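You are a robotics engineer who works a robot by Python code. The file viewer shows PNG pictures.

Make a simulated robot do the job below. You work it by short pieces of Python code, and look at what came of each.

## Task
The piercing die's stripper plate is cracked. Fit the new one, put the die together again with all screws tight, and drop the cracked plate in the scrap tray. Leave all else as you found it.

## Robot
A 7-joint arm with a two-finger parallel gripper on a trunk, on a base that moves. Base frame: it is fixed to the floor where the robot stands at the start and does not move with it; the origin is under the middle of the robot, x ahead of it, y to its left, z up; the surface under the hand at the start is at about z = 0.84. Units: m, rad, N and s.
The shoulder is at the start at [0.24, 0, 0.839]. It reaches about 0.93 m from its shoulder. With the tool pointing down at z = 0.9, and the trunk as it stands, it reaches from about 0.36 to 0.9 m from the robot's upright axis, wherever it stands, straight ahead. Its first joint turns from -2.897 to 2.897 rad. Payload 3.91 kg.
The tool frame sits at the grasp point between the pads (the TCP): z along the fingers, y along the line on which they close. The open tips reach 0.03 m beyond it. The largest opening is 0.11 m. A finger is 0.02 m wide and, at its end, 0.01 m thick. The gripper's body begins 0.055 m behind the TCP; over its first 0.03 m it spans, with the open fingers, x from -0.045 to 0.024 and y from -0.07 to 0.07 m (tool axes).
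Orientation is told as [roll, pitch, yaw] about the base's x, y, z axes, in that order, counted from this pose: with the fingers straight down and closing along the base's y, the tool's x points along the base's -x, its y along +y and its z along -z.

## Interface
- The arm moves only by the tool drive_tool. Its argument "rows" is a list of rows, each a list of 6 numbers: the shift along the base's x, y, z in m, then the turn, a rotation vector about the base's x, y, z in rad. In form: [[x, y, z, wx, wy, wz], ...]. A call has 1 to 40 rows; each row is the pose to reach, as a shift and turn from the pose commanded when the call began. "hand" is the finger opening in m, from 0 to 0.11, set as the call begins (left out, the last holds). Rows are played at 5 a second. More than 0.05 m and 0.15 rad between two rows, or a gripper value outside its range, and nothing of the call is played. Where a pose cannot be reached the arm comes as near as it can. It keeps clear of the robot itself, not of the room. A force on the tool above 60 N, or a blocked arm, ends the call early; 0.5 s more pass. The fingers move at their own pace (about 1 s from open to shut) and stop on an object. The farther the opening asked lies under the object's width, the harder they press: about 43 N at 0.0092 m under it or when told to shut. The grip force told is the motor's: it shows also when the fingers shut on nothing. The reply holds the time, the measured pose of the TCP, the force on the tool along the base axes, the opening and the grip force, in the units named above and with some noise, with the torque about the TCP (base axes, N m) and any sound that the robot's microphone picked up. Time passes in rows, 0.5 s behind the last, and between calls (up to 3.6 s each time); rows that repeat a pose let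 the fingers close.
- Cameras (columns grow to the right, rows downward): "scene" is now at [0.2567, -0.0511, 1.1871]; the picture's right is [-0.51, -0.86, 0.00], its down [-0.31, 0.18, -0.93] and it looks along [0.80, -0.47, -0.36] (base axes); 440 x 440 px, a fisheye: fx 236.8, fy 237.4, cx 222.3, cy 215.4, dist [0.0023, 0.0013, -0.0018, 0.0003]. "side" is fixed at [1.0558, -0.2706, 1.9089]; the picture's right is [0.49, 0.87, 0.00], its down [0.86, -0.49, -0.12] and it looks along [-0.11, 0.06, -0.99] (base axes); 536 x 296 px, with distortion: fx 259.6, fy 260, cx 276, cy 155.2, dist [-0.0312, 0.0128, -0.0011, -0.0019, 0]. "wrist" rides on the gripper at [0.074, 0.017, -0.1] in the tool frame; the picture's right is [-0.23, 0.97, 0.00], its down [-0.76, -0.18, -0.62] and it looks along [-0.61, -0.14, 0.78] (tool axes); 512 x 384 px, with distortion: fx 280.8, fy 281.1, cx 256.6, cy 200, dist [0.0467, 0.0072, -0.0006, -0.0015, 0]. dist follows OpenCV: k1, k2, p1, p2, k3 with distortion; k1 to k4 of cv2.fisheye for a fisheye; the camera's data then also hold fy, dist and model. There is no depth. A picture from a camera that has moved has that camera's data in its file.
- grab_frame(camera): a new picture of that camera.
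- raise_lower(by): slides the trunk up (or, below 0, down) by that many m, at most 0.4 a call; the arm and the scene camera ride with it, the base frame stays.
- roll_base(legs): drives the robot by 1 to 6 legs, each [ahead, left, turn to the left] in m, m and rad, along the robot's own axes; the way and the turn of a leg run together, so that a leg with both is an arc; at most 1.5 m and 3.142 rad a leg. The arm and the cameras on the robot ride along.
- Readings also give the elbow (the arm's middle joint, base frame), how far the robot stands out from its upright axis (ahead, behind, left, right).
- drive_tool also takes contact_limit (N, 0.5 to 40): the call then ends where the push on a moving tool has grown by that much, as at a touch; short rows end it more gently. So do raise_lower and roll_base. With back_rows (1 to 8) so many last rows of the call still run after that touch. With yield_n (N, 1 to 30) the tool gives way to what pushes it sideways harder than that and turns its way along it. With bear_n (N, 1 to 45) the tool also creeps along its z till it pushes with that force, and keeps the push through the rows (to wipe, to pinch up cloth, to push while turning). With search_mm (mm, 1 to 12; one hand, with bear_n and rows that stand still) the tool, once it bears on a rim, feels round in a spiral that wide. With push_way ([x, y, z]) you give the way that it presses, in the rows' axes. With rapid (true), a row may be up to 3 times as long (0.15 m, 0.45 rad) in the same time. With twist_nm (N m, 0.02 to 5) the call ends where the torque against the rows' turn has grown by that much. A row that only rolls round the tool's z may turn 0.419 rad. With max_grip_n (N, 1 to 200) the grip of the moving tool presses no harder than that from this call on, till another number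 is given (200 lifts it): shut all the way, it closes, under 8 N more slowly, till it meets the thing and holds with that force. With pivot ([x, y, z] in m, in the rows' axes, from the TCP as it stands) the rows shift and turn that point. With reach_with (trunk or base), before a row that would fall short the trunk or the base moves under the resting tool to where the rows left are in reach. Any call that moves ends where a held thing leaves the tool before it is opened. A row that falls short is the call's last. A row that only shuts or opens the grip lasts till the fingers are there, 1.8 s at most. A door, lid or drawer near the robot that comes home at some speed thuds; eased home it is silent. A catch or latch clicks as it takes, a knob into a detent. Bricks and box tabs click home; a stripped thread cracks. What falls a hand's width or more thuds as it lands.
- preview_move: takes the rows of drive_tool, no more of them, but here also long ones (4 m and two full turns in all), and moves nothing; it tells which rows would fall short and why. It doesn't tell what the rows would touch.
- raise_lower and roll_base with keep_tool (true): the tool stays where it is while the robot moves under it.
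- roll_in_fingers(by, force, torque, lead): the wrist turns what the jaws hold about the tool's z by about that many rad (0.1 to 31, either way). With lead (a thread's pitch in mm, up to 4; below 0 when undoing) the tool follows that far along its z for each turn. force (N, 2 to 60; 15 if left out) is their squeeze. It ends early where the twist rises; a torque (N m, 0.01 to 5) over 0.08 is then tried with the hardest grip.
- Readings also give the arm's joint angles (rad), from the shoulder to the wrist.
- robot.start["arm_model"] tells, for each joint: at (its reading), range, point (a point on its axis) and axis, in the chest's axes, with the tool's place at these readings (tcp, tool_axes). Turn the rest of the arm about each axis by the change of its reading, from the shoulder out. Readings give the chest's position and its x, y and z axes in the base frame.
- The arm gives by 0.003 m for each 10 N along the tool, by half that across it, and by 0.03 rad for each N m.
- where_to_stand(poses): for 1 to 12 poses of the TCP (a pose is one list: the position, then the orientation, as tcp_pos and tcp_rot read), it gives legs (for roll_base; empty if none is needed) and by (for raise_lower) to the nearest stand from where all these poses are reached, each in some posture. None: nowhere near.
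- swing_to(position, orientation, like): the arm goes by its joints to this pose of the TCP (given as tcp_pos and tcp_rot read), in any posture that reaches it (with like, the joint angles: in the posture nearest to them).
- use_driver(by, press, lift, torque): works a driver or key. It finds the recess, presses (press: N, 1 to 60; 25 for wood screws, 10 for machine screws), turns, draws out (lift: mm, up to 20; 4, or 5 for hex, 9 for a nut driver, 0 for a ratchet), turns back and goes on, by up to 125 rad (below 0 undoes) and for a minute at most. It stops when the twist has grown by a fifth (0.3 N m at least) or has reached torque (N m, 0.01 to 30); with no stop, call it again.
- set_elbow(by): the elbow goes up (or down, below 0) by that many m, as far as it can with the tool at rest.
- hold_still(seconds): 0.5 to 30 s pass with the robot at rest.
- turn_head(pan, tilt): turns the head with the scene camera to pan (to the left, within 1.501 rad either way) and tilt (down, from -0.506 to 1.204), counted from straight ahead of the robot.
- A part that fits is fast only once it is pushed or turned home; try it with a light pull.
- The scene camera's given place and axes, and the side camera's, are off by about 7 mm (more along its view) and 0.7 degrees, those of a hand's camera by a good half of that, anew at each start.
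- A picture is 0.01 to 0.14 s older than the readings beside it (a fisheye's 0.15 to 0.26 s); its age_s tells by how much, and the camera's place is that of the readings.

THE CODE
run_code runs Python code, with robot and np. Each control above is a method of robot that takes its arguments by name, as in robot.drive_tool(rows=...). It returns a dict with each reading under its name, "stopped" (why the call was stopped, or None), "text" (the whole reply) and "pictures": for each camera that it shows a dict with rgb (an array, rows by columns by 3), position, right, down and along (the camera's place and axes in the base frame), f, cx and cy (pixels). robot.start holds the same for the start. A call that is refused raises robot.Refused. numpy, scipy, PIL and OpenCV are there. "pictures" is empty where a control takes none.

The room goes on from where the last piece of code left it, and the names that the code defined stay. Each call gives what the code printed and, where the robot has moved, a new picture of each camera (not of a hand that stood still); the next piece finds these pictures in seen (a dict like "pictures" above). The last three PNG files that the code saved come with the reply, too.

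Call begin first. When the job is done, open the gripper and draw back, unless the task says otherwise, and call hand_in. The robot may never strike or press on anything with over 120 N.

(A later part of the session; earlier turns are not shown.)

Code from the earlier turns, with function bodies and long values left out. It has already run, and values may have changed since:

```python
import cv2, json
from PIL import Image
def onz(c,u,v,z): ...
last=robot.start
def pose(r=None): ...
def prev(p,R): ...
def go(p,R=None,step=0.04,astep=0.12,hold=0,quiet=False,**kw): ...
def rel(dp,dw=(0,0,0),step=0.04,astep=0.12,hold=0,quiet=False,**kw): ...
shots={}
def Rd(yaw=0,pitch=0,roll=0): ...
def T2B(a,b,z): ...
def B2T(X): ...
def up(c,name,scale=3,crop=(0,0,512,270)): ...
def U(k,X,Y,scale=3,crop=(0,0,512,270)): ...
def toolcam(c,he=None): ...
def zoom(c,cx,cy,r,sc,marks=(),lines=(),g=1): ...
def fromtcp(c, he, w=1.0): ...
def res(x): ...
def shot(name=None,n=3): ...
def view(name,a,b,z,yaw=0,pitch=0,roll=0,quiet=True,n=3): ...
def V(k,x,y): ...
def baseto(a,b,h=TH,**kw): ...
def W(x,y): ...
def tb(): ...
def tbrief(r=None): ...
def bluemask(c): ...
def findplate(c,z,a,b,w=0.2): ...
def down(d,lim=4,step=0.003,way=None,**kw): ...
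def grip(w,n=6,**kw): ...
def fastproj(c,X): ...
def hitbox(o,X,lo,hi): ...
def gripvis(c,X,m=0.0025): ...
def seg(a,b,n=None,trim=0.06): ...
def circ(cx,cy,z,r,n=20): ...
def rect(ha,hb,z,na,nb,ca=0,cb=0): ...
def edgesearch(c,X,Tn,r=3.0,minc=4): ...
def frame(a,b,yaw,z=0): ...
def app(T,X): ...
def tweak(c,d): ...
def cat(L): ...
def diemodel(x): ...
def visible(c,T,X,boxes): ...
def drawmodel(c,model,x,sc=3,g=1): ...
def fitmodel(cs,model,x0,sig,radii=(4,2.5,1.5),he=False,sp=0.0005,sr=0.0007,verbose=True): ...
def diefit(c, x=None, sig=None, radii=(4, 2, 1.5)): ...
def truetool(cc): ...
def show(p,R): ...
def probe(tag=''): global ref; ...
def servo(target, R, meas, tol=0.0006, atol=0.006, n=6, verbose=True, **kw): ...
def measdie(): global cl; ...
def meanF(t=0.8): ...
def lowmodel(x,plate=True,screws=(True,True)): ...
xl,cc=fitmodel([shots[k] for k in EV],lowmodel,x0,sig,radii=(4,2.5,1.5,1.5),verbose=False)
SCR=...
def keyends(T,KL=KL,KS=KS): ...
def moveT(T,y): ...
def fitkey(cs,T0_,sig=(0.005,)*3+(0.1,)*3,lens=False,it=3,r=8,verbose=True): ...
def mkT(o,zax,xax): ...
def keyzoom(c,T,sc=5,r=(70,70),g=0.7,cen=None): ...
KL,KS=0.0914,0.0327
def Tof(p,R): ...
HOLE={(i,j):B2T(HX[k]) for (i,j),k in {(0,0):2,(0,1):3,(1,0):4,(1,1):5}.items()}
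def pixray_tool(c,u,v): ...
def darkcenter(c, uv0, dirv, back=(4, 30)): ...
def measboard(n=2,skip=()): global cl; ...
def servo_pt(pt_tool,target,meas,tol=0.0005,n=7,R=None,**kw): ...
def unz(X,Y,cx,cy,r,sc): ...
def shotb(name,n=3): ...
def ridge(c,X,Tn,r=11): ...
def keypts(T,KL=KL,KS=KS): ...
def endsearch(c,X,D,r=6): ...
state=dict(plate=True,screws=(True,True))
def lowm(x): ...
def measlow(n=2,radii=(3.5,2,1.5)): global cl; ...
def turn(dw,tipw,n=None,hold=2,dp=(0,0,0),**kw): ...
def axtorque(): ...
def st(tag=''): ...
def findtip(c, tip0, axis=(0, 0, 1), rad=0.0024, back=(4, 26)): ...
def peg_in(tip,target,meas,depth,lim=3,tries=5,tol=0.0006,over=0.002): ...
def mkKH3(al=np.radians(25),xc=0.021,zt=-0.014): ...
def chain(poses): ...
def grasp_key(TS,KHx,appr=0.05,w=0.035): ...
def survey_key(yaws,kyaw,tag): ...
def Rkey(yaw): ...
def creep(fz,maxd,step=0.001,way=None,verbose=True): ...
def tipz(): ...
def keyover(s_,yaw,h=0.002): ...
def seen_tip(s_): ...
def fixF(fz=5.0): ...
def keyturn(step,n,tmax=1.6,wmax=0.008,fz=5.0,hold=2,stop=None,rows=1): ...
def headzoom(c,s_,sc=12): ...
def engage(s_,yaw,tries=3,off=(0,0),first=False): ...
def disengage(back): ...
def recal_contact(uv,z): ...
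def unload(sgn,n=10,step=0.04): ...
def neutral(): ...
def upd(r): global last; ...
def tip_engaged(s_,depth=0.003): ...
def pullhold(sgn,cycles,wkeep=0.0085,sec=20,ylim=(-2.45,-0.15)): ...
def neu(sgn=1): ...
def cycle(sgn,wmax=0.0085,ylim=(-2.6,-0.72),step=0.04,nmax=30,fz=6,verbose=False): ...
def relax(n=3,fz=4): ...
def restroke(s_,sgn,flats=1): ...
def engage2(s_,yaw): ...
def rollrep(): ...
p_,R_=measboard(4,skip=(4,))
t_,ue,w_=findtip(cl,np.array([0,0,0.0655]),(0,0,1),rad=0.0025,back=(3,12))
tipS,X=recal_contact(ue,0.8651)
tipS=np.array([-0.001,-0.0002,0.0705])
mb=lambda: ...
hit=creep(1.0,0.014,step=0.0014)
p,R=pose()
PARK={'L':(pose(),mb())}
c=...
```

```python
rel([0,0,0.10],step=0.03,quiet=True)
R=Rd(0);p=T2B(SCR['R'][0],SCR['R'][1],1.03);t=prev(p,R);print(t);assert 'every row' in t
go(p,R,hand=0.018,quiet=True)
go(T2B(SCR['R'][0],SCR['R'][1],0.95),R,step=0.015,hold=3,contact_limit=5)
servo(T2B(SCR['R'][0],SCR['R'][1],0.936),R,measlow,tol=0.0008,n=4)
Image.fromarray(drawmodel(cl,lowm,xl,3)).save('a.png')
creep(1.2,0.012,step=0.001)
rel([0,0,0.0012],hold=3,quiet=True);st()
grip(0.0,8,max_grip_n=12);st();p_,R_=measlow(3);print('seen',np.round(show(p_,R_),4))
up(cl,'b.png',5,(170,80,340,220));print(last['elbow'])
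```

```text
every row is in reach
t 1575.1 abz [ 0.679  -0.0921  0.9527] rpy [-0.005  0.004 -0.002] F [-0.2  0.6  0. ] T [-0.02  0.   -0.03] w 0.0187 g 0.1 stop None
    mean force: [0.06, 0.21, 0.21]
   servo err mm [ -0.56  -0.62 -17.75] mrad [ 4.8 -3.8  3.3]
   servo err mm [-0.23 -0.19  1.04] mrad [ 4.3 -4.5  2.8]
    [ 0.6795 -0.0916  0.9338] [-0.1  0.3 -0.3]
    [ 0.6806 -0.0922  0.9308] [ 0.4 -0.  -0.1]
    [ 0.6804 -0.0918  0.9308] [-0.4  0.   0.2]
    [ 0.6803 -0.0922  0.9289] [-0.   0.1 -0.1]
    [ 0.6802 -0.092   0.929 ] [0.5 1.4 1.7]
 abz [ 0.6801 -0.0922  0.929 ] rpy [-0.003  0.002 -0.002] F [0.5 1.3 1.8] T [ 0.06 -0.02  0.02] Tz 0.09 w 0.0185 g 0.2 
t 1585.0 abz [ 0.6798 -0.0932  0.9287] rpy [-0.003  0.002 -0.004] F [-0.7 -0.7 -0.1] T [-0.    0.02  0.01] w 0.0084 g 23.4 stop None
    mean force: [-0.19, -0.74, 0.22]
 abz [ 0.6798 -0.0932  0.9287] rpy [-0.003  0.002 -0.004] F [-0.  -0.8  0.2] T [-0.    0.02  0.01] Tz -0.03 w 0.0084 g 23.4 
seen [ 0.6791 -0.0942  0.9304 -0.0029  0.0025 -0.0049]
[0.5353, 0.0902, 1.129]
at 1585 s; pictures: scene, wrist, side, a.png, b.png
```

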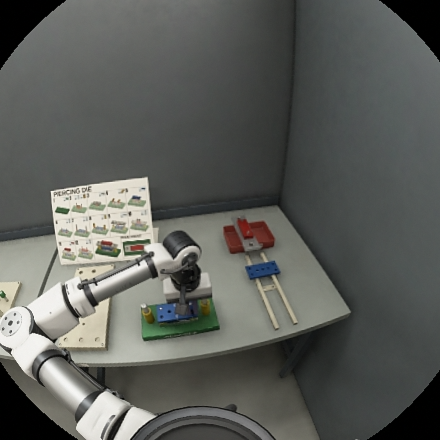

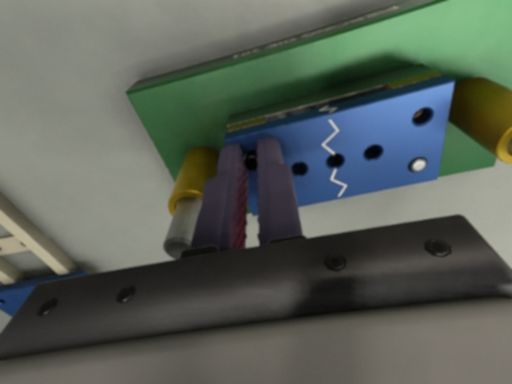

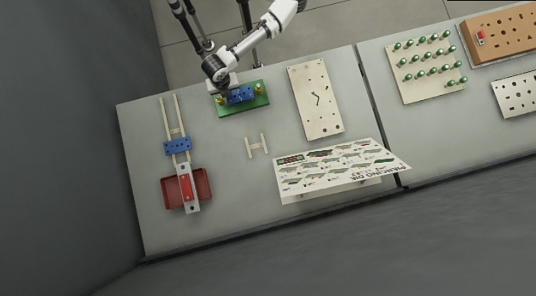

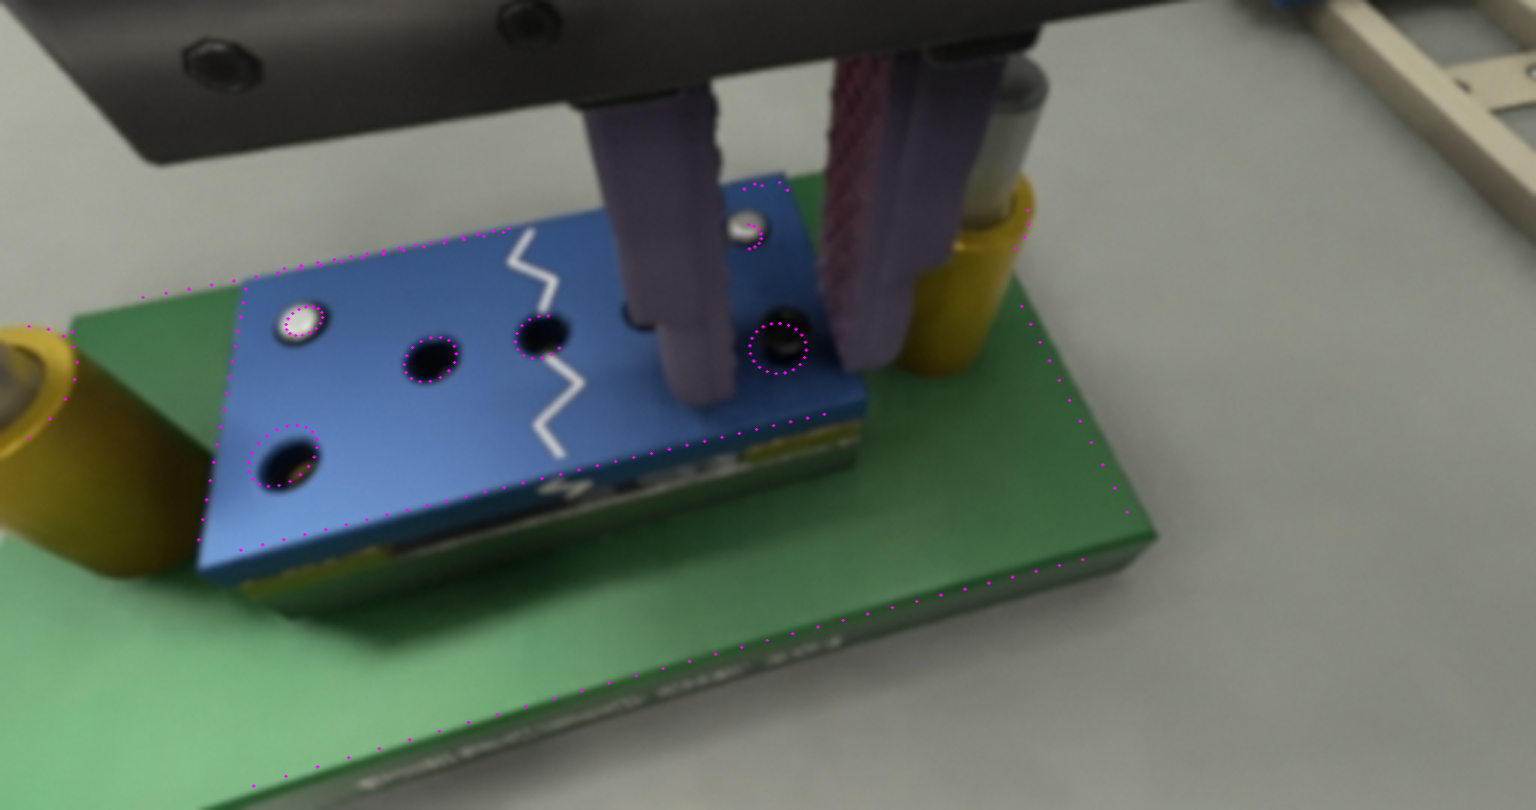

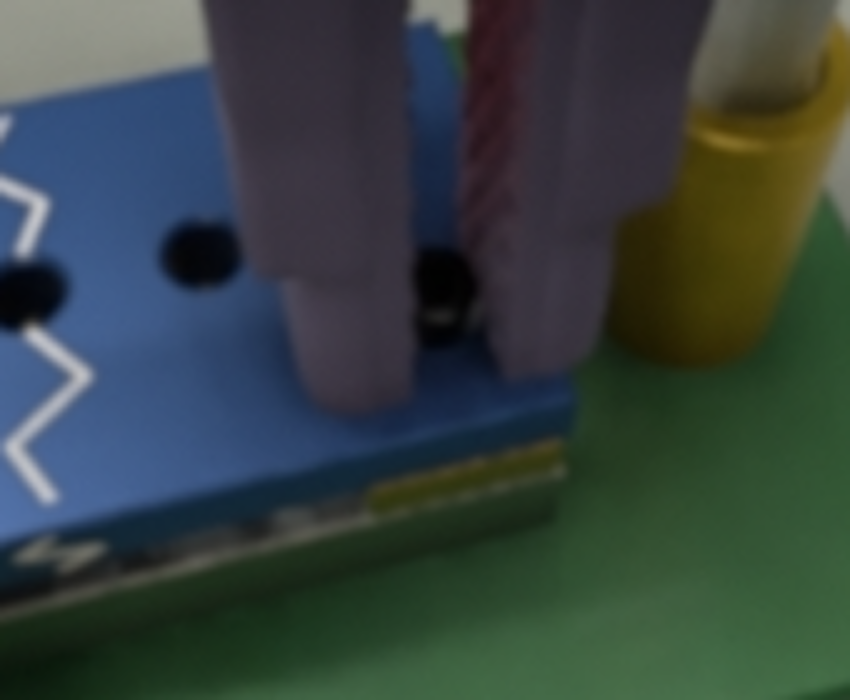

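```python
print(xl)
rel([0,0,0.0005],hold=2,quiet=True)
totR=0
for k in range(2):
    r=upd(robot.roll_in_fingers(by=-18.8,lead=-0.8,force=15));rollrep();totR+=r.get('fingers rolled',0) if not isinstance(r.get('fingers rolled',0),list) else 0
    c=shot('tmp',2);up(c,'ab'[k]+'.png',5,(170,80,340,220))
    if r['stopped']: break
print(totR)
```

```text
[ 0.6925 -0.05    0.0019  0.0276  0.0546  0.8999  0.02    0.0046  0.014   0.043   0.0032  0.899   0.0053  0.902  -0.014   0.0426 -0.0139 -0.0431  0.0536  0.1077  0.8674  0.0818  0.945   0.0065
  0.9152  0.0127 -0.     -0.0001  0.0006]
['time_s: 1652.5', 'mean force: [-0.02, 0.2, 0.05]', 'width: 0.0156', 'grip_force: 0.1', 'elbow: [0.5272, 0.0539, 0.9942]', 'fingers rolled: -17.104', 'strokes: 6']
 abz [ 0.6804 -0.0936  0.93  ] rpy [-0.005 -0.014  1.41 ] F [-0.1  0.2  0. ] T [-0.01  0.02  0.02] Tz 0.03 w 0.0156 g 0.1 
['time_s: 1716.7', 'width: 0.0084', 'grip_force: 23.6', 'elbow: [0.5325, 0.0633, 1.0288]', 'fingers rolled: -15.708', 'strokes: 6', 'stopped: it has come off its thread and is still held']
 abz [ 0.6793 -0.0941  0.937 ] rpy [-0.007 -0.019  1.419] F [-0.4 -0.3 -1. ] T [-0.02  0.04  0.04] Tz 0.06 w 0.0084 g 23.6 it has come off its thread and is still held
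-32.812
at 1717 s; pictures: scene, wrist, side, a.png, b.png
```

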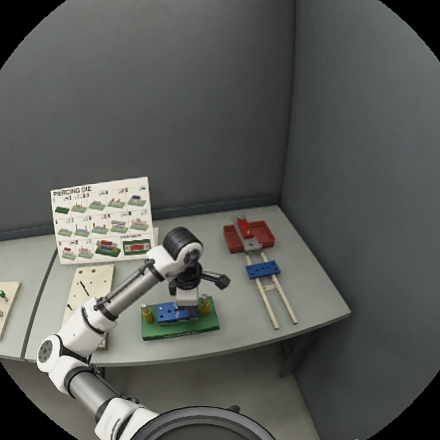

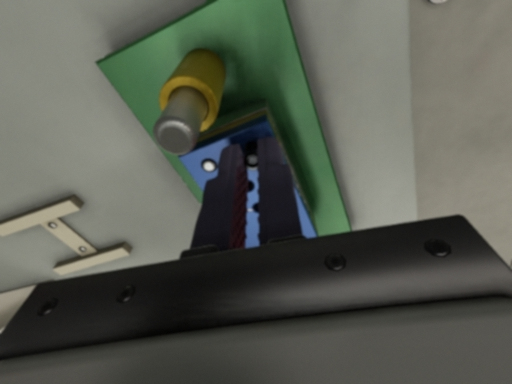

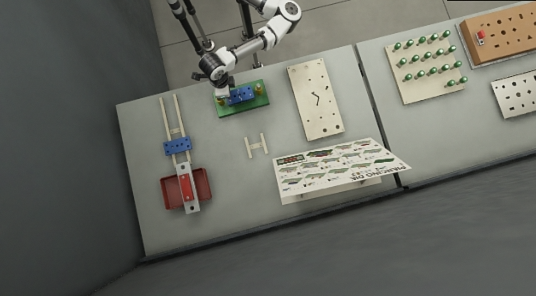

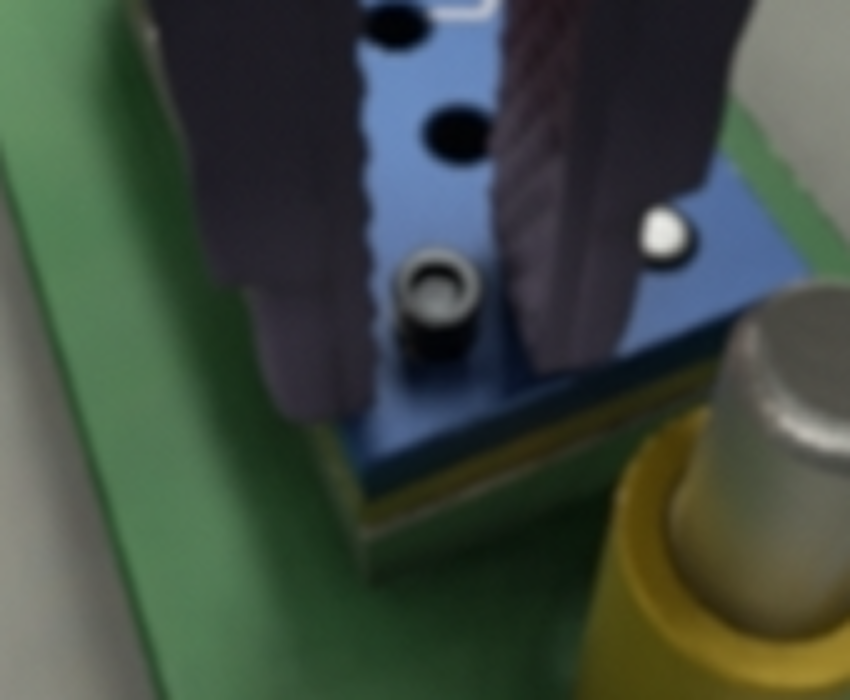

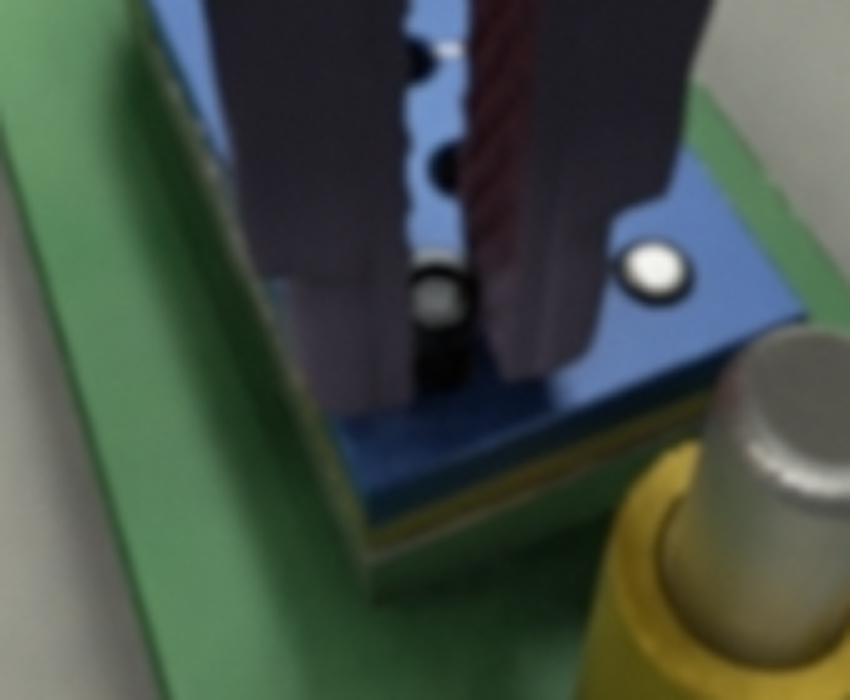

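```python
pR_out=pose()
for i in range(5):
    rel([0,0,0.008],step=0.002,hold=2,quiet=True,contact_limit=5);st(i)
    if last['stopped']: break
assert not last['stopped']
state['screws']=(False,False)
rel([0,0,0.06],step=0.02,quiet=True)
go(T2B(0.70,0.10,1.05),Rd(0.3),quiet=True)
R=Rd(-0.8);h=HOLE[0,0]
p=T2B(h[0]-0.012,h[1]+0.012,1.05);t=prev(p,R);print(t);assert 'every row' in t
go(p,R,quiet=True)
go(T2B(h[0]-0.012,h[1]+0.012,1.0),R,step=0.015,hold=3,contact_limit=4)
p_,R_=measboard(3,skip=(3,4,));print(cl['nfit'],'seen',np.round(show(p_,R_),4))
print(findtip(cl,np.array([0,0,0.0705]),(0,0,1),rad=0.0025,back=(3,12)))
up(cl,'a.png',3)
```

```text
0 abz [ 0.6791 -0.0937  0.9476] rpy [-0.007 -0.019  1.419] F [ 0.2  0.2 -0.2] T [-0.02  0.    0.  ] Tz -0.01 w 0.0084 g 24.3 
1 abz [ 0.6793 -0.0952  0.955 ] rpy [-0.007 -0.019  1.419] F [ 0.  -0.3  0.2] T [-0.   -0.03  0.02] Tz 0.02 w 0.0084 g 23.2 
2 abz [ 0.6804 -0.0946  0.9626] rpy [-0.007 -0.019  1.419] F [0.  0.1 0.3] T [-0.02 -0.01 -0.02] Tz -0.02 w 0.0084 g 23.2 
3 abz [ 0.6802 -0.0948  0.97  ] rpy [-0.007 -0.019  1.419] F [-0.  -0.3 -0. ] T [ 0.03 -0.02 -0.03] Tz -0.03 w 0.0084 g 23.9 
4 abz [ 0.6796 -0.0927  0.9789] rpy [-0.007 -0.019  1.419] F [ 0.4 -0.3  0.1] T [ 0.   -0.01 -0.02] Tz -0.04 w 0.0084 g 23.5 
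every row is in reach
t 1732.6 abz [0.7369 0.2613 1.0021] rpy [ 0.008  0.002 -0.803] F [-0.2 -0.3  0.6] T [-0.    0.01 -0.05] w 0.0084 g 23.7 stop None
    mean force: [-0.1, -0.25, -0.43]
8 seen [ 0.7366  0.2603  1.0013  0.007   0.0024 -0.8035]
(array([-0.0012, -0.0005,  0.0705]), array([252.4856, 126.6763]), np.float64(8.921779226511717))
at 1733 s; pictures: scene, wrist, side, a.png
```

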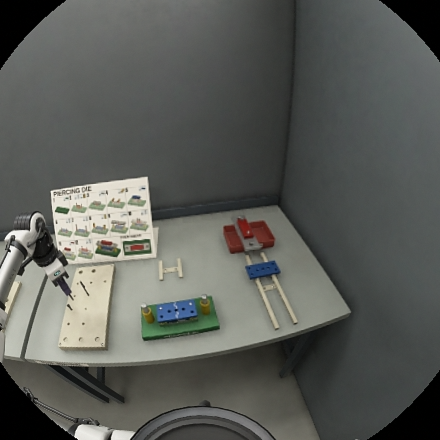

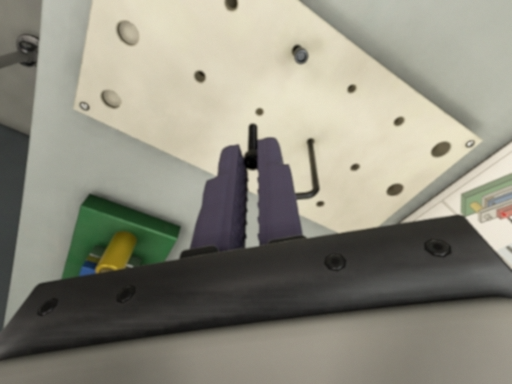

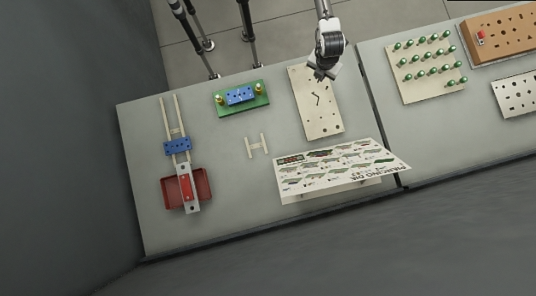

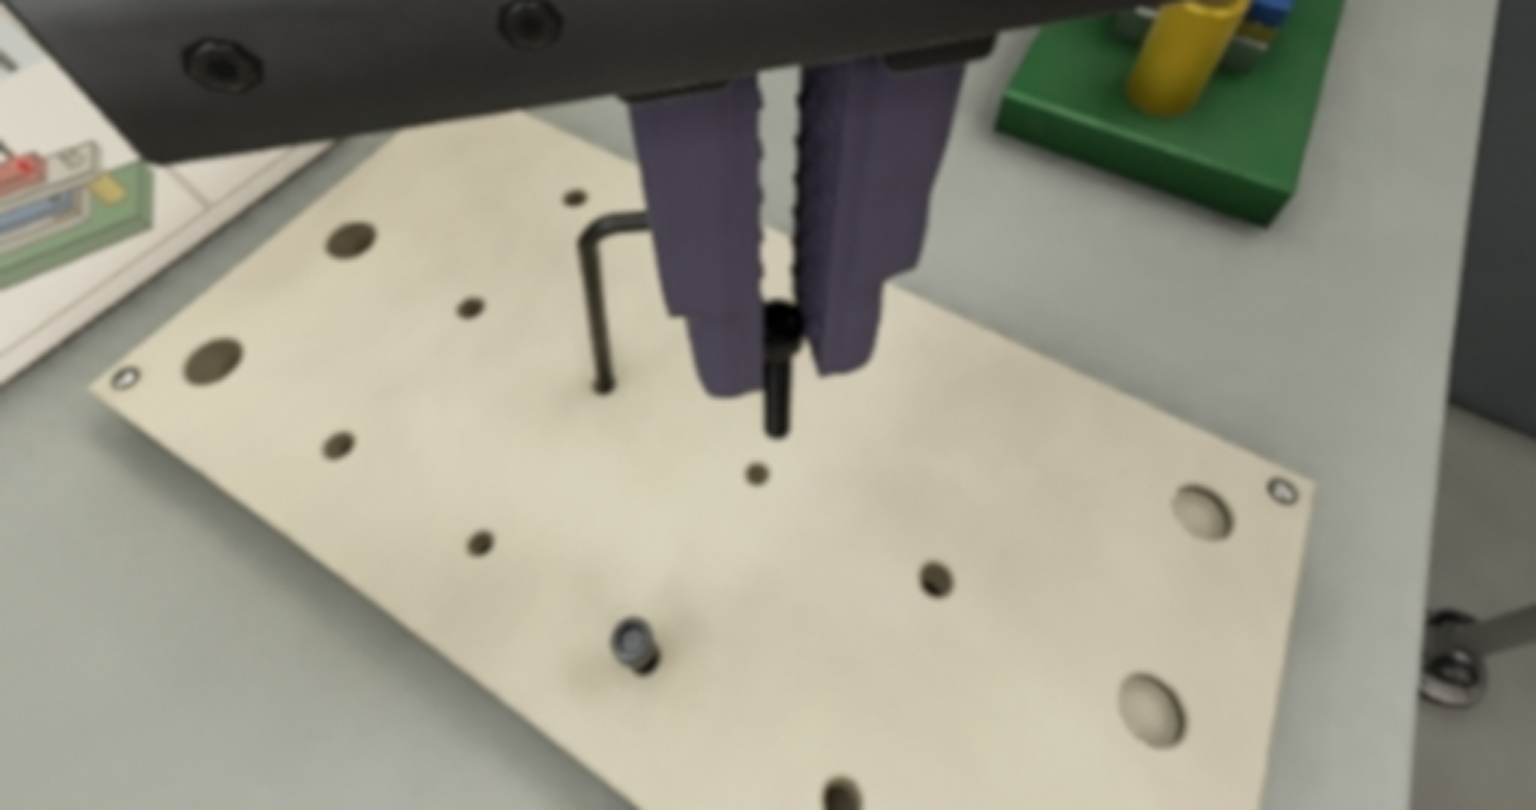

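```python
def unflip(x,y,sc=3,crop=(0,0,512,270)): return crop[2]-1-((x+.5)/sc-.5),crop[3]-1-((y+.5)/sc-.5)
A=B2T(onz(cl,*unflip(586,226),0.9463));B=B2T(onz(cl,*unflip(645,218),0.945));d=(B-A)[:2];d/=np.linalg.norm(d);E=A[:2]+d*KS
print(A,B,'end',E,'kyaw',np.arctan2(d[1],d[0]))
R=Rd(-0.8)
for q in np.linspace(0,1,4):
    X=T2B(*(A[:2]+d*KS*q),0.945);print(np.round(R.T@(X-T2B(h[0],h[1],0.914)),4))
```

```text
[0.799  0.2447 0.9463] [0.789  0.2348 0.945 ] end [0.7757 0.2217] kyaw -2.3640953042532553
[-0.0375  0.032  -0.031 ]
[-0.0376  0.0211 -0.031 ]
[-0.0377  0.0102 -0.031 ]
[-0.0378 -0.0007 -0.031 ]
at 1733 s; pictures: none, as the robot has not moved
```

```python
tipS=np.array([-0.0012,-0.0005,0.0705])
mb=lambda:measboard(2,skip=(2,3,4))
R=Rd(-0.8)
go(T2B(*h)+[0,0,0.03]-R@tipS,R,step=0.012,hold=1,quiet=True,contact_limit=4)
go(T2B(*h)+[0,0,0.005]-R@tipS,R,step=0.008,hold=3,quiet=True,contact_limit=4)
d=peg_in(tipS,T2B(*h),mb,0.013,lim=3,tol=0.0005)
st();c=shot('tmp',2);up(c,'a.png',5,(170,60,340,220))
if d and d>0.01:
    hit=creep(1.0,0.014,step=0.0014)
    p,R=pose();print('depth',0.8651-(p+R@tipS)[2],hit)
    PARK['R']=(pose(),mb())
    if hit:
        grip(0.018,5)
        c=shot('parkR',3);up(c,'b.png',5,(170,60,340,220))
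        rel([0,0,0.09],step=0.01,hold=1,contact_limit=4)
```

```text
point err mm [ 1.09 -0.62 -2.82]
   point err mm [-0.29 -0.54 -0.66]
   point err mm [-0.3  -0.53  0.43]
   point err mm [-0.04  0.44  0.4 ]
  try 0 depth 3.9 [ 0.   0.3 -0.1] False
  depth 15.6 False
 abz [0.7513 0.2494 0.92  ] rpy [-0.007  0.005 -0.803] F [ 0.  -0.5  0.7] T [ 0.01 -0.01  0.01] Tz -0.01 w 0.0084 g 23.6 
    [0.7493 0.2501 0.9195] [-0.2 -0.1 -0.1]
    [0.7504 0.2503 0.9173] [-0.1 -0.  -0.2]
    [0.7495 0.25   0.9164] [ 0.6 -1.   0. ]
    [0.7488 0.2484 0.9145] [0.5 0.2 0.1]
    [0.7492 0.2491 0.9137] [0.2 0.4 2. ]
depth 0.021901737531353938 True
t 1750.2 abz [0.7497 0.2498 0.9127] rpy [-0.005  0.005 -0.803] F [-0.3 -0.5  0.1] T [-0.02 -0.   -0.02] w 0.0188 g 0.0 stop None
    mean force: [-0.04, -0.12, 0.77]
t 1754.2 abz [0.7523 0.2498 1.0031] rpy [-0.005  0.005 -0.803] F [-0.4  0.2  0.2] T [-0.01  0.03 -0.01] w 0.0188 g 0.0 stop None
at 1754 s; pictures: scene, wrist, side, a.png, b.png
```

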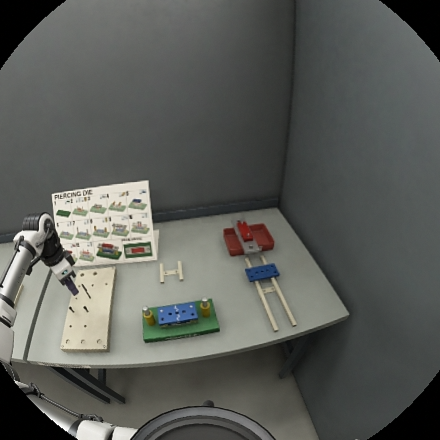

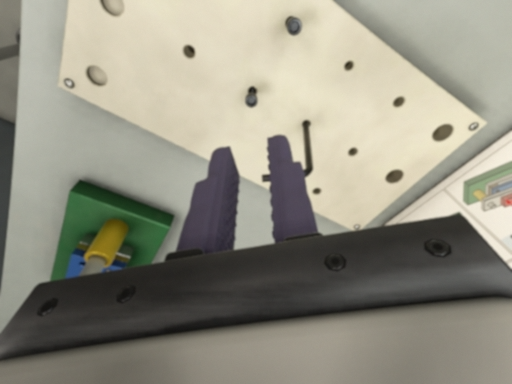

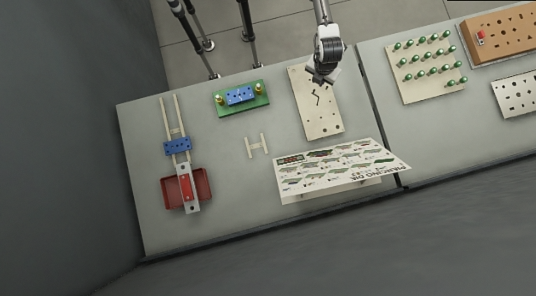

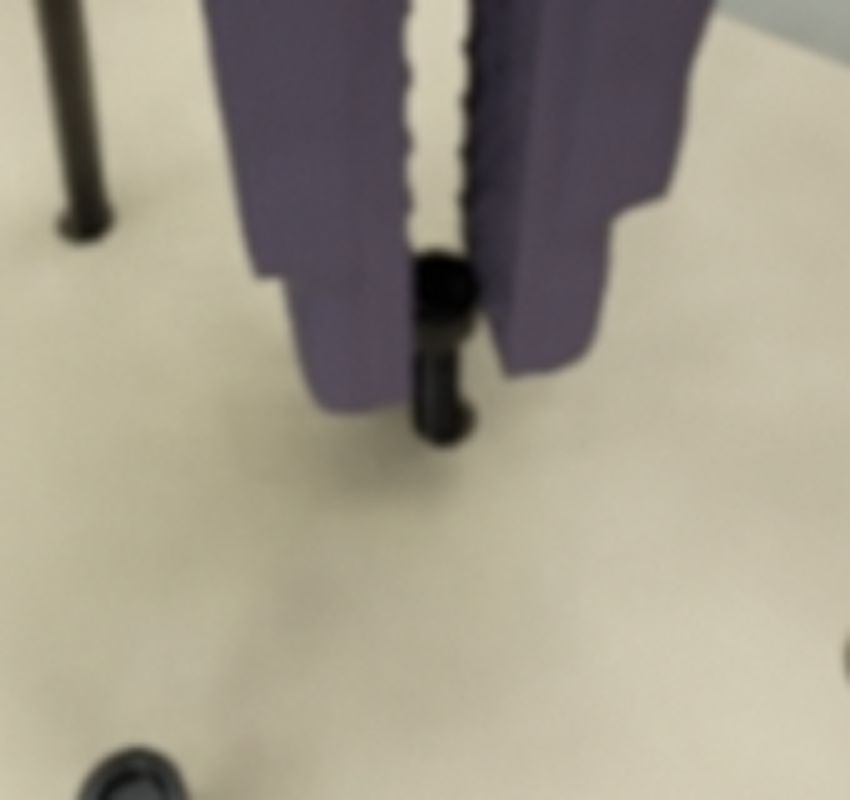

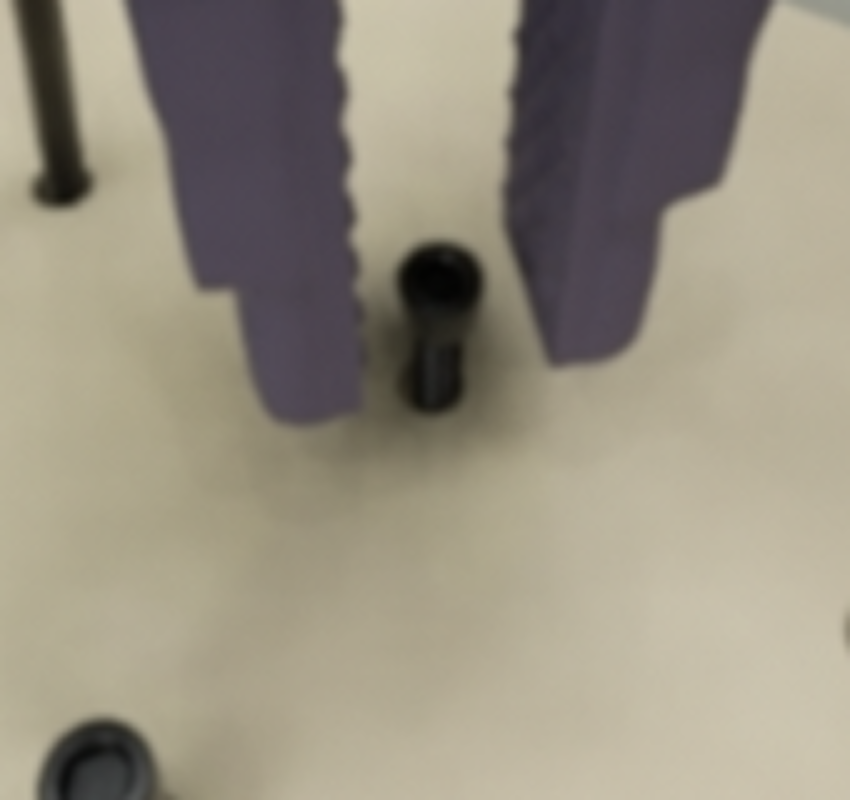

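```python
go(T2B(0.70,0.12,1.04),Rd(-0.4),quiet=True,hand=0.08,max_grip_n=200)
ims=[]
for i,(a,b,z,yw,pt) in enumerate([(0.70,-0.05,1.0,0,0),(0.6925,-0.05,1.0,-np.pi/2,0),(0.6925,-0.05,0.99,1.3,0),(0.70,-0.05,0.99,0,-0.35)]):
    c=view(('ref_old',i),a,b,z,yw,pt)
    if c is not None: ims.append(cv2.resize(c['rgb'][:270][::-1,::-1],None,fx=1.8,fy=1.8,interpolation=cv2.INTER_CUBIC))
while len(ims)<4: ims.append(ims[0]*0)
Image.fromarray(np.vstack([np.hstack(ims[:2]),np.hstack(ims[2:])])).save('a.png')
```

```text
at 1769 s; pictures: scene, wrist, side, a.png
```

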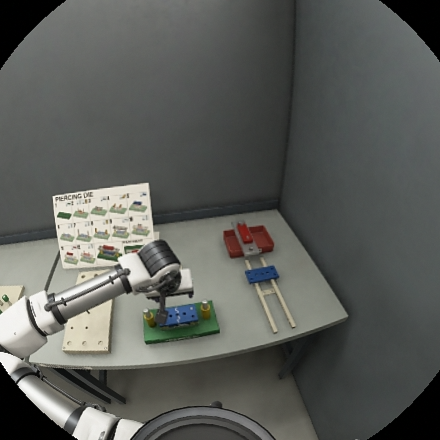

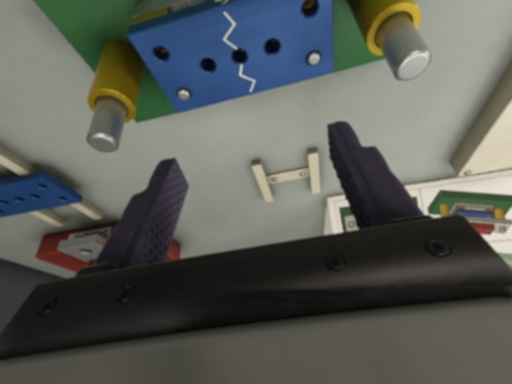

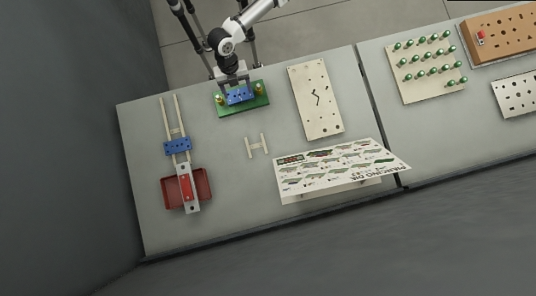

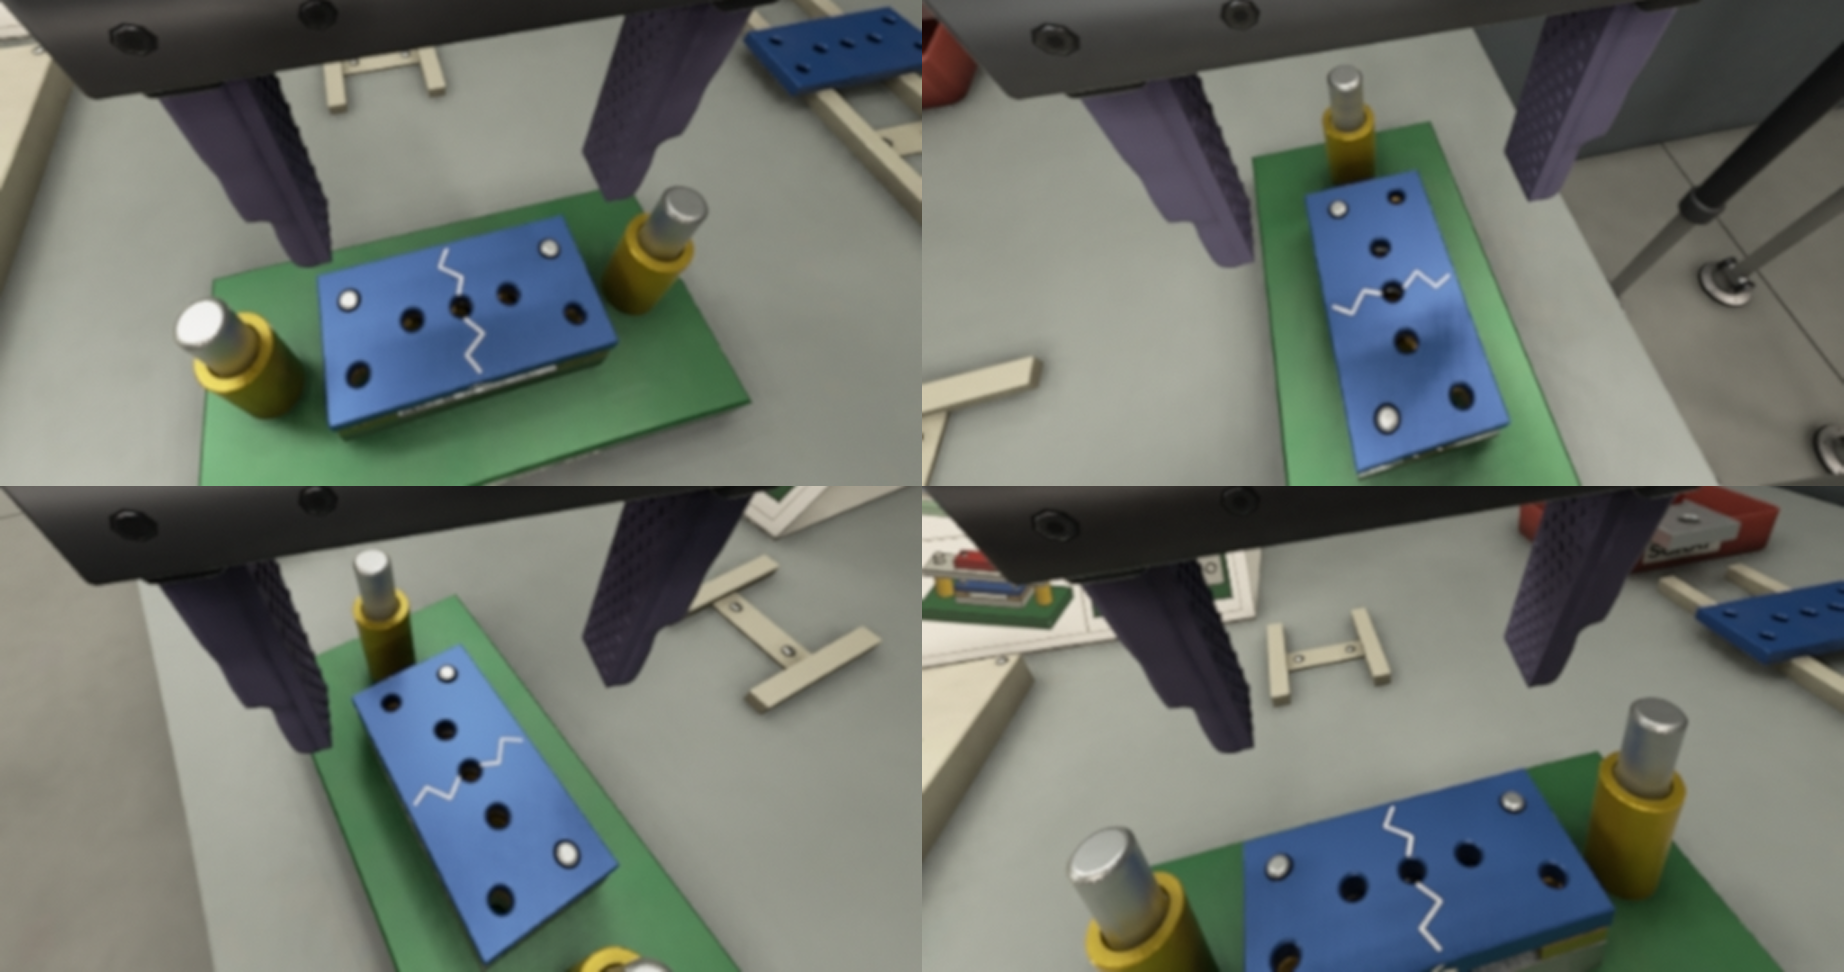

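```python
xl_old=np.array(xl).copy()
x0=np.array(xl).copy();x0[12]=0.0042;x0[13]=0.8998
state['screws']=(True,True)   # rings now stand for the empty screw holes
sig=np.zeros(len(x0));sig[:3]=[0.001,0.001,0.003];sig[3:5]=0.001;sig[5]=0.0005;sig[7]=0.0005;sig[8:11]=0.0005;sig[11]=0.001;sig[12]=0.001;sig[14:18]=0.0005;sig[18:20]=0.001;sig[20]=0.0005;sig[21:26]=0.0005;sig[26:29]=[0.0005,0.0005,0.004]
cs=[shots[('ref_old',i)] for i in range(4)]
xn,cc=fitmodel(cs,lowm,x0,sig,sp=0.0008,sr=0.001)
print(np.round((xn-xl_old)*1000,2))
Image.fromarray(np.vstack([drawmodel(cc[0],lowm,xn,3)[200:],drawmodel(cc[1],lowm,xn,3)])).save('a.png')
```

```text
fit [ 0.6925 -0.0502  0.0194  0.0275  0.0545  0.9002  0.02    0.0046  0.0142  0.0431  0.0032  0.899   0.0044  0.8998 -0.0147  0.043  -0.014  -0.0427  0.0533  0.1084  0.8666  0.0816  0.9457  0.0069
  0.9153  0.0127 -0.0005  0.0002  0.0082] n [352, 317, 315, 298] cost/pt 0.235
[-0.03 -0.14 17.54 -0.07 -0.09  0.23  0.    0.01  0.16  0.01  0.03  0.   -0.87 -2.18 -0.72  0.39 -0.09  0.32 -0.26  0.71 -0.77 -0.21  0.75  0.34  0.05 -0.02 -0.5   0.29  7.65]
at 1769 s; pictures: a.png
```

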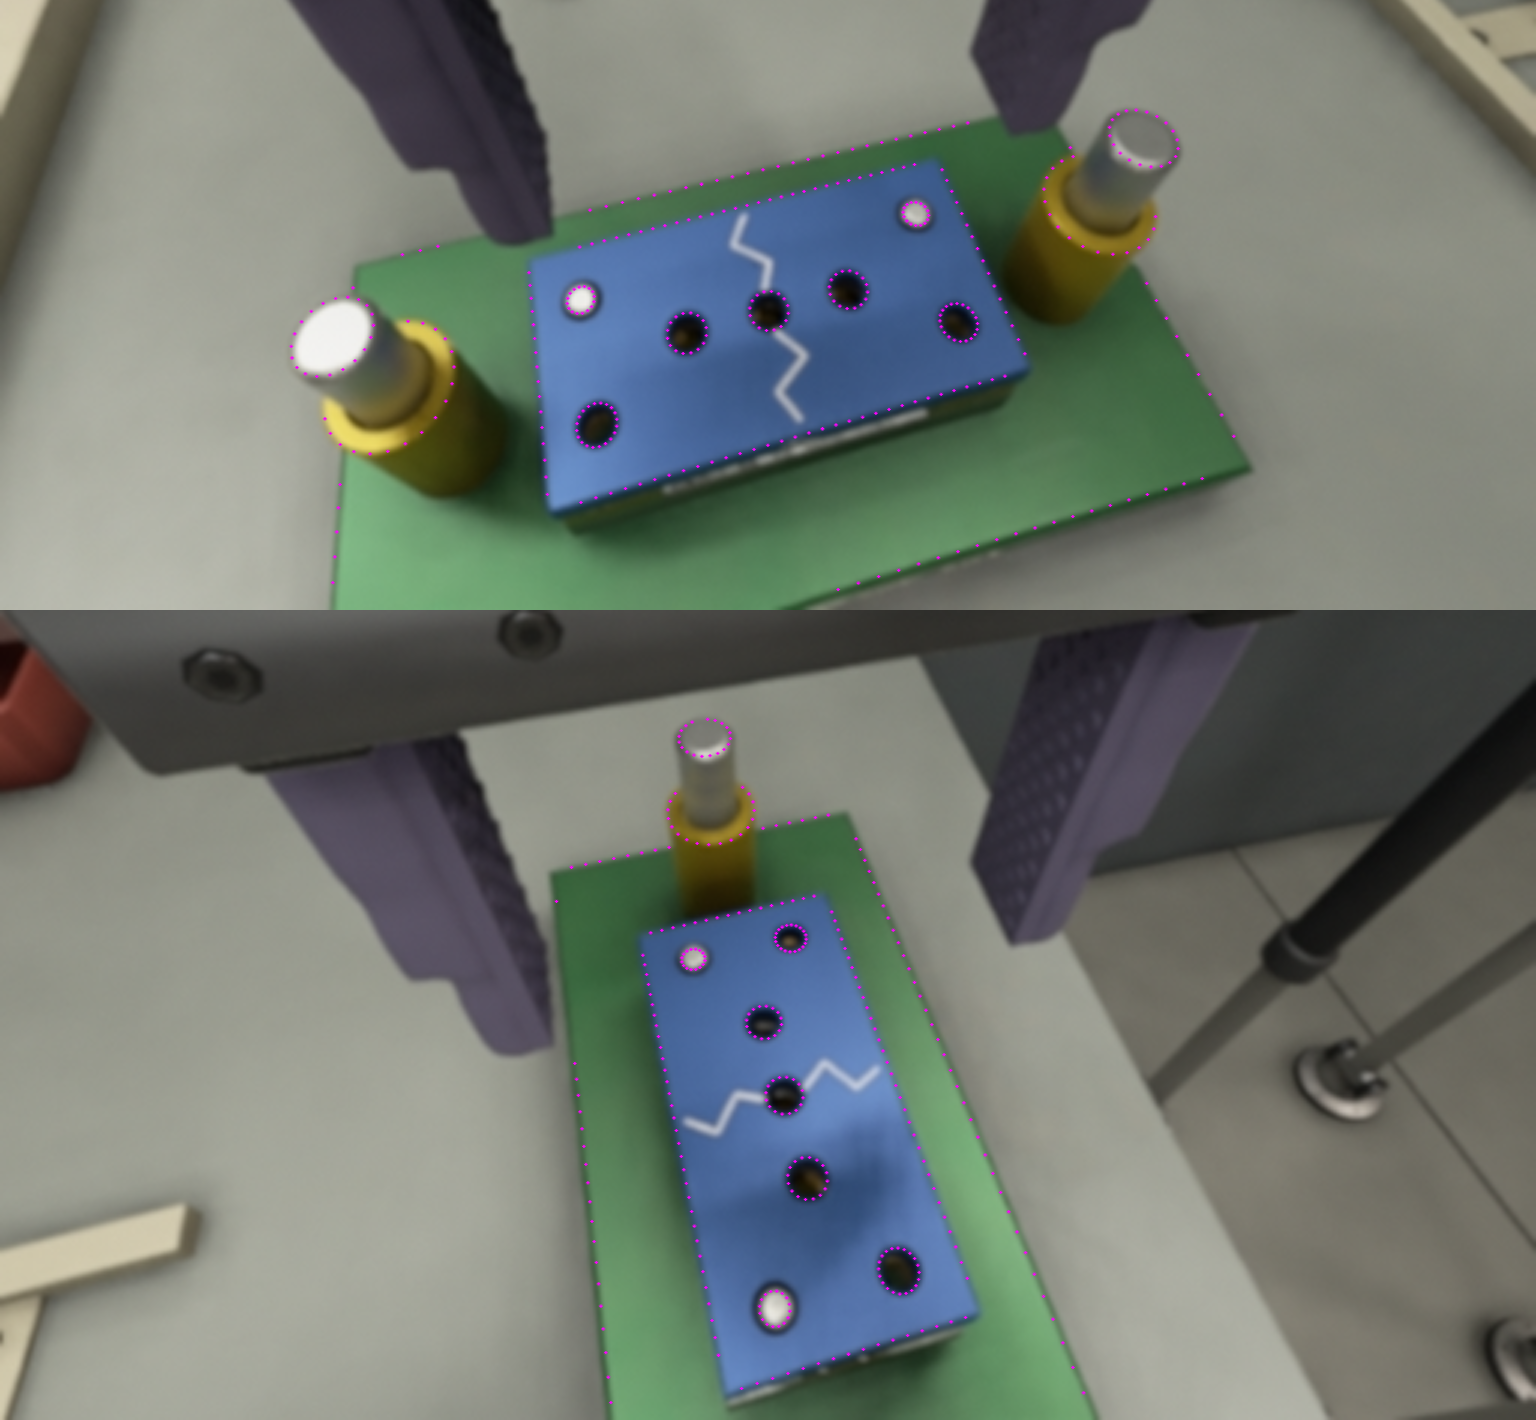

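```python
xl=xn.copy()
def diept(da,db,z): 
    y=xl[2];return np.array([xl[0]+da*np.cos(y)-db*np.sin(y),xl[1]+da*np.sin(y)+db*np.cos(y),z])
SCR={'L':diept(-0.014,0.043,0.904),'R':diept(-0.014,-0.043,0.904)};print(SCR)
pc=diept(xl[26],xl[27],0);R=Rd(-np.pi/2+xl[2]+xl[28])
go(T2B(pc[0],pc[1],0.99),R,hand=0.072,quiet=True)
go(T2B(pc[0],pc[1],0.94),R,step=0.012,hold=3,contact_limit=4)
servo(T2B(pc[0],pc[1],0.935),R,measlow,tol=0.0008,n=3)
rel([0,0,-0.013],step=0.003,hold=3,contact_limit=4)
servo(T2B(pc[0],pc[1],0.922),R,measlow,tol=0.0006,n=4)
Image.fromarray(drawmodel(cl,lowm,xl,3)).save('a.png')
```

```text
{'L': array([ 0.6776, -0.0075,  0.904 ]), 'R': array([ 0.6793, -0.0934,  0.904 ])}
t 1775.2 abz [ 0.6913 -0.0494  0.9388] rpy [-0.002  0.004 -1.538] F [-0.6 -0.7  0.2] T [-0.02  0.03  0.  ] w 0.0721 g 0.1 stop None
    mean force: [0.13, -0.44, 0.32]
   servo err mm [ 0.26 -0.24 -3.84] mrad [-4.5 -2.1 -6.4]
   servo err mm [ 0.44  0.86 -0.11] mrad [ 2.2 -4.2  2.5]
   servo err mm [ 0.25 -0.21 -0.12] mrad [ 3.3 -3.9  2.3]
t 1778.8 abz [ 0.6939 -0.0505  0.9232] rpy [-0.005 -0.003 -1.546] F [ 0.2 -0.1 -0.7] T [-0.    0.02 -0.01] w 0.0721 g 0.2 stop None
    mean force: [0.07, -0.04, 0.3]
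   servo err mm [-0.52  0.01 -0.55] mrad [ 3.3 -4.   2.2]
at 1779 s; pictures: scene, wrist, side, a.png
```

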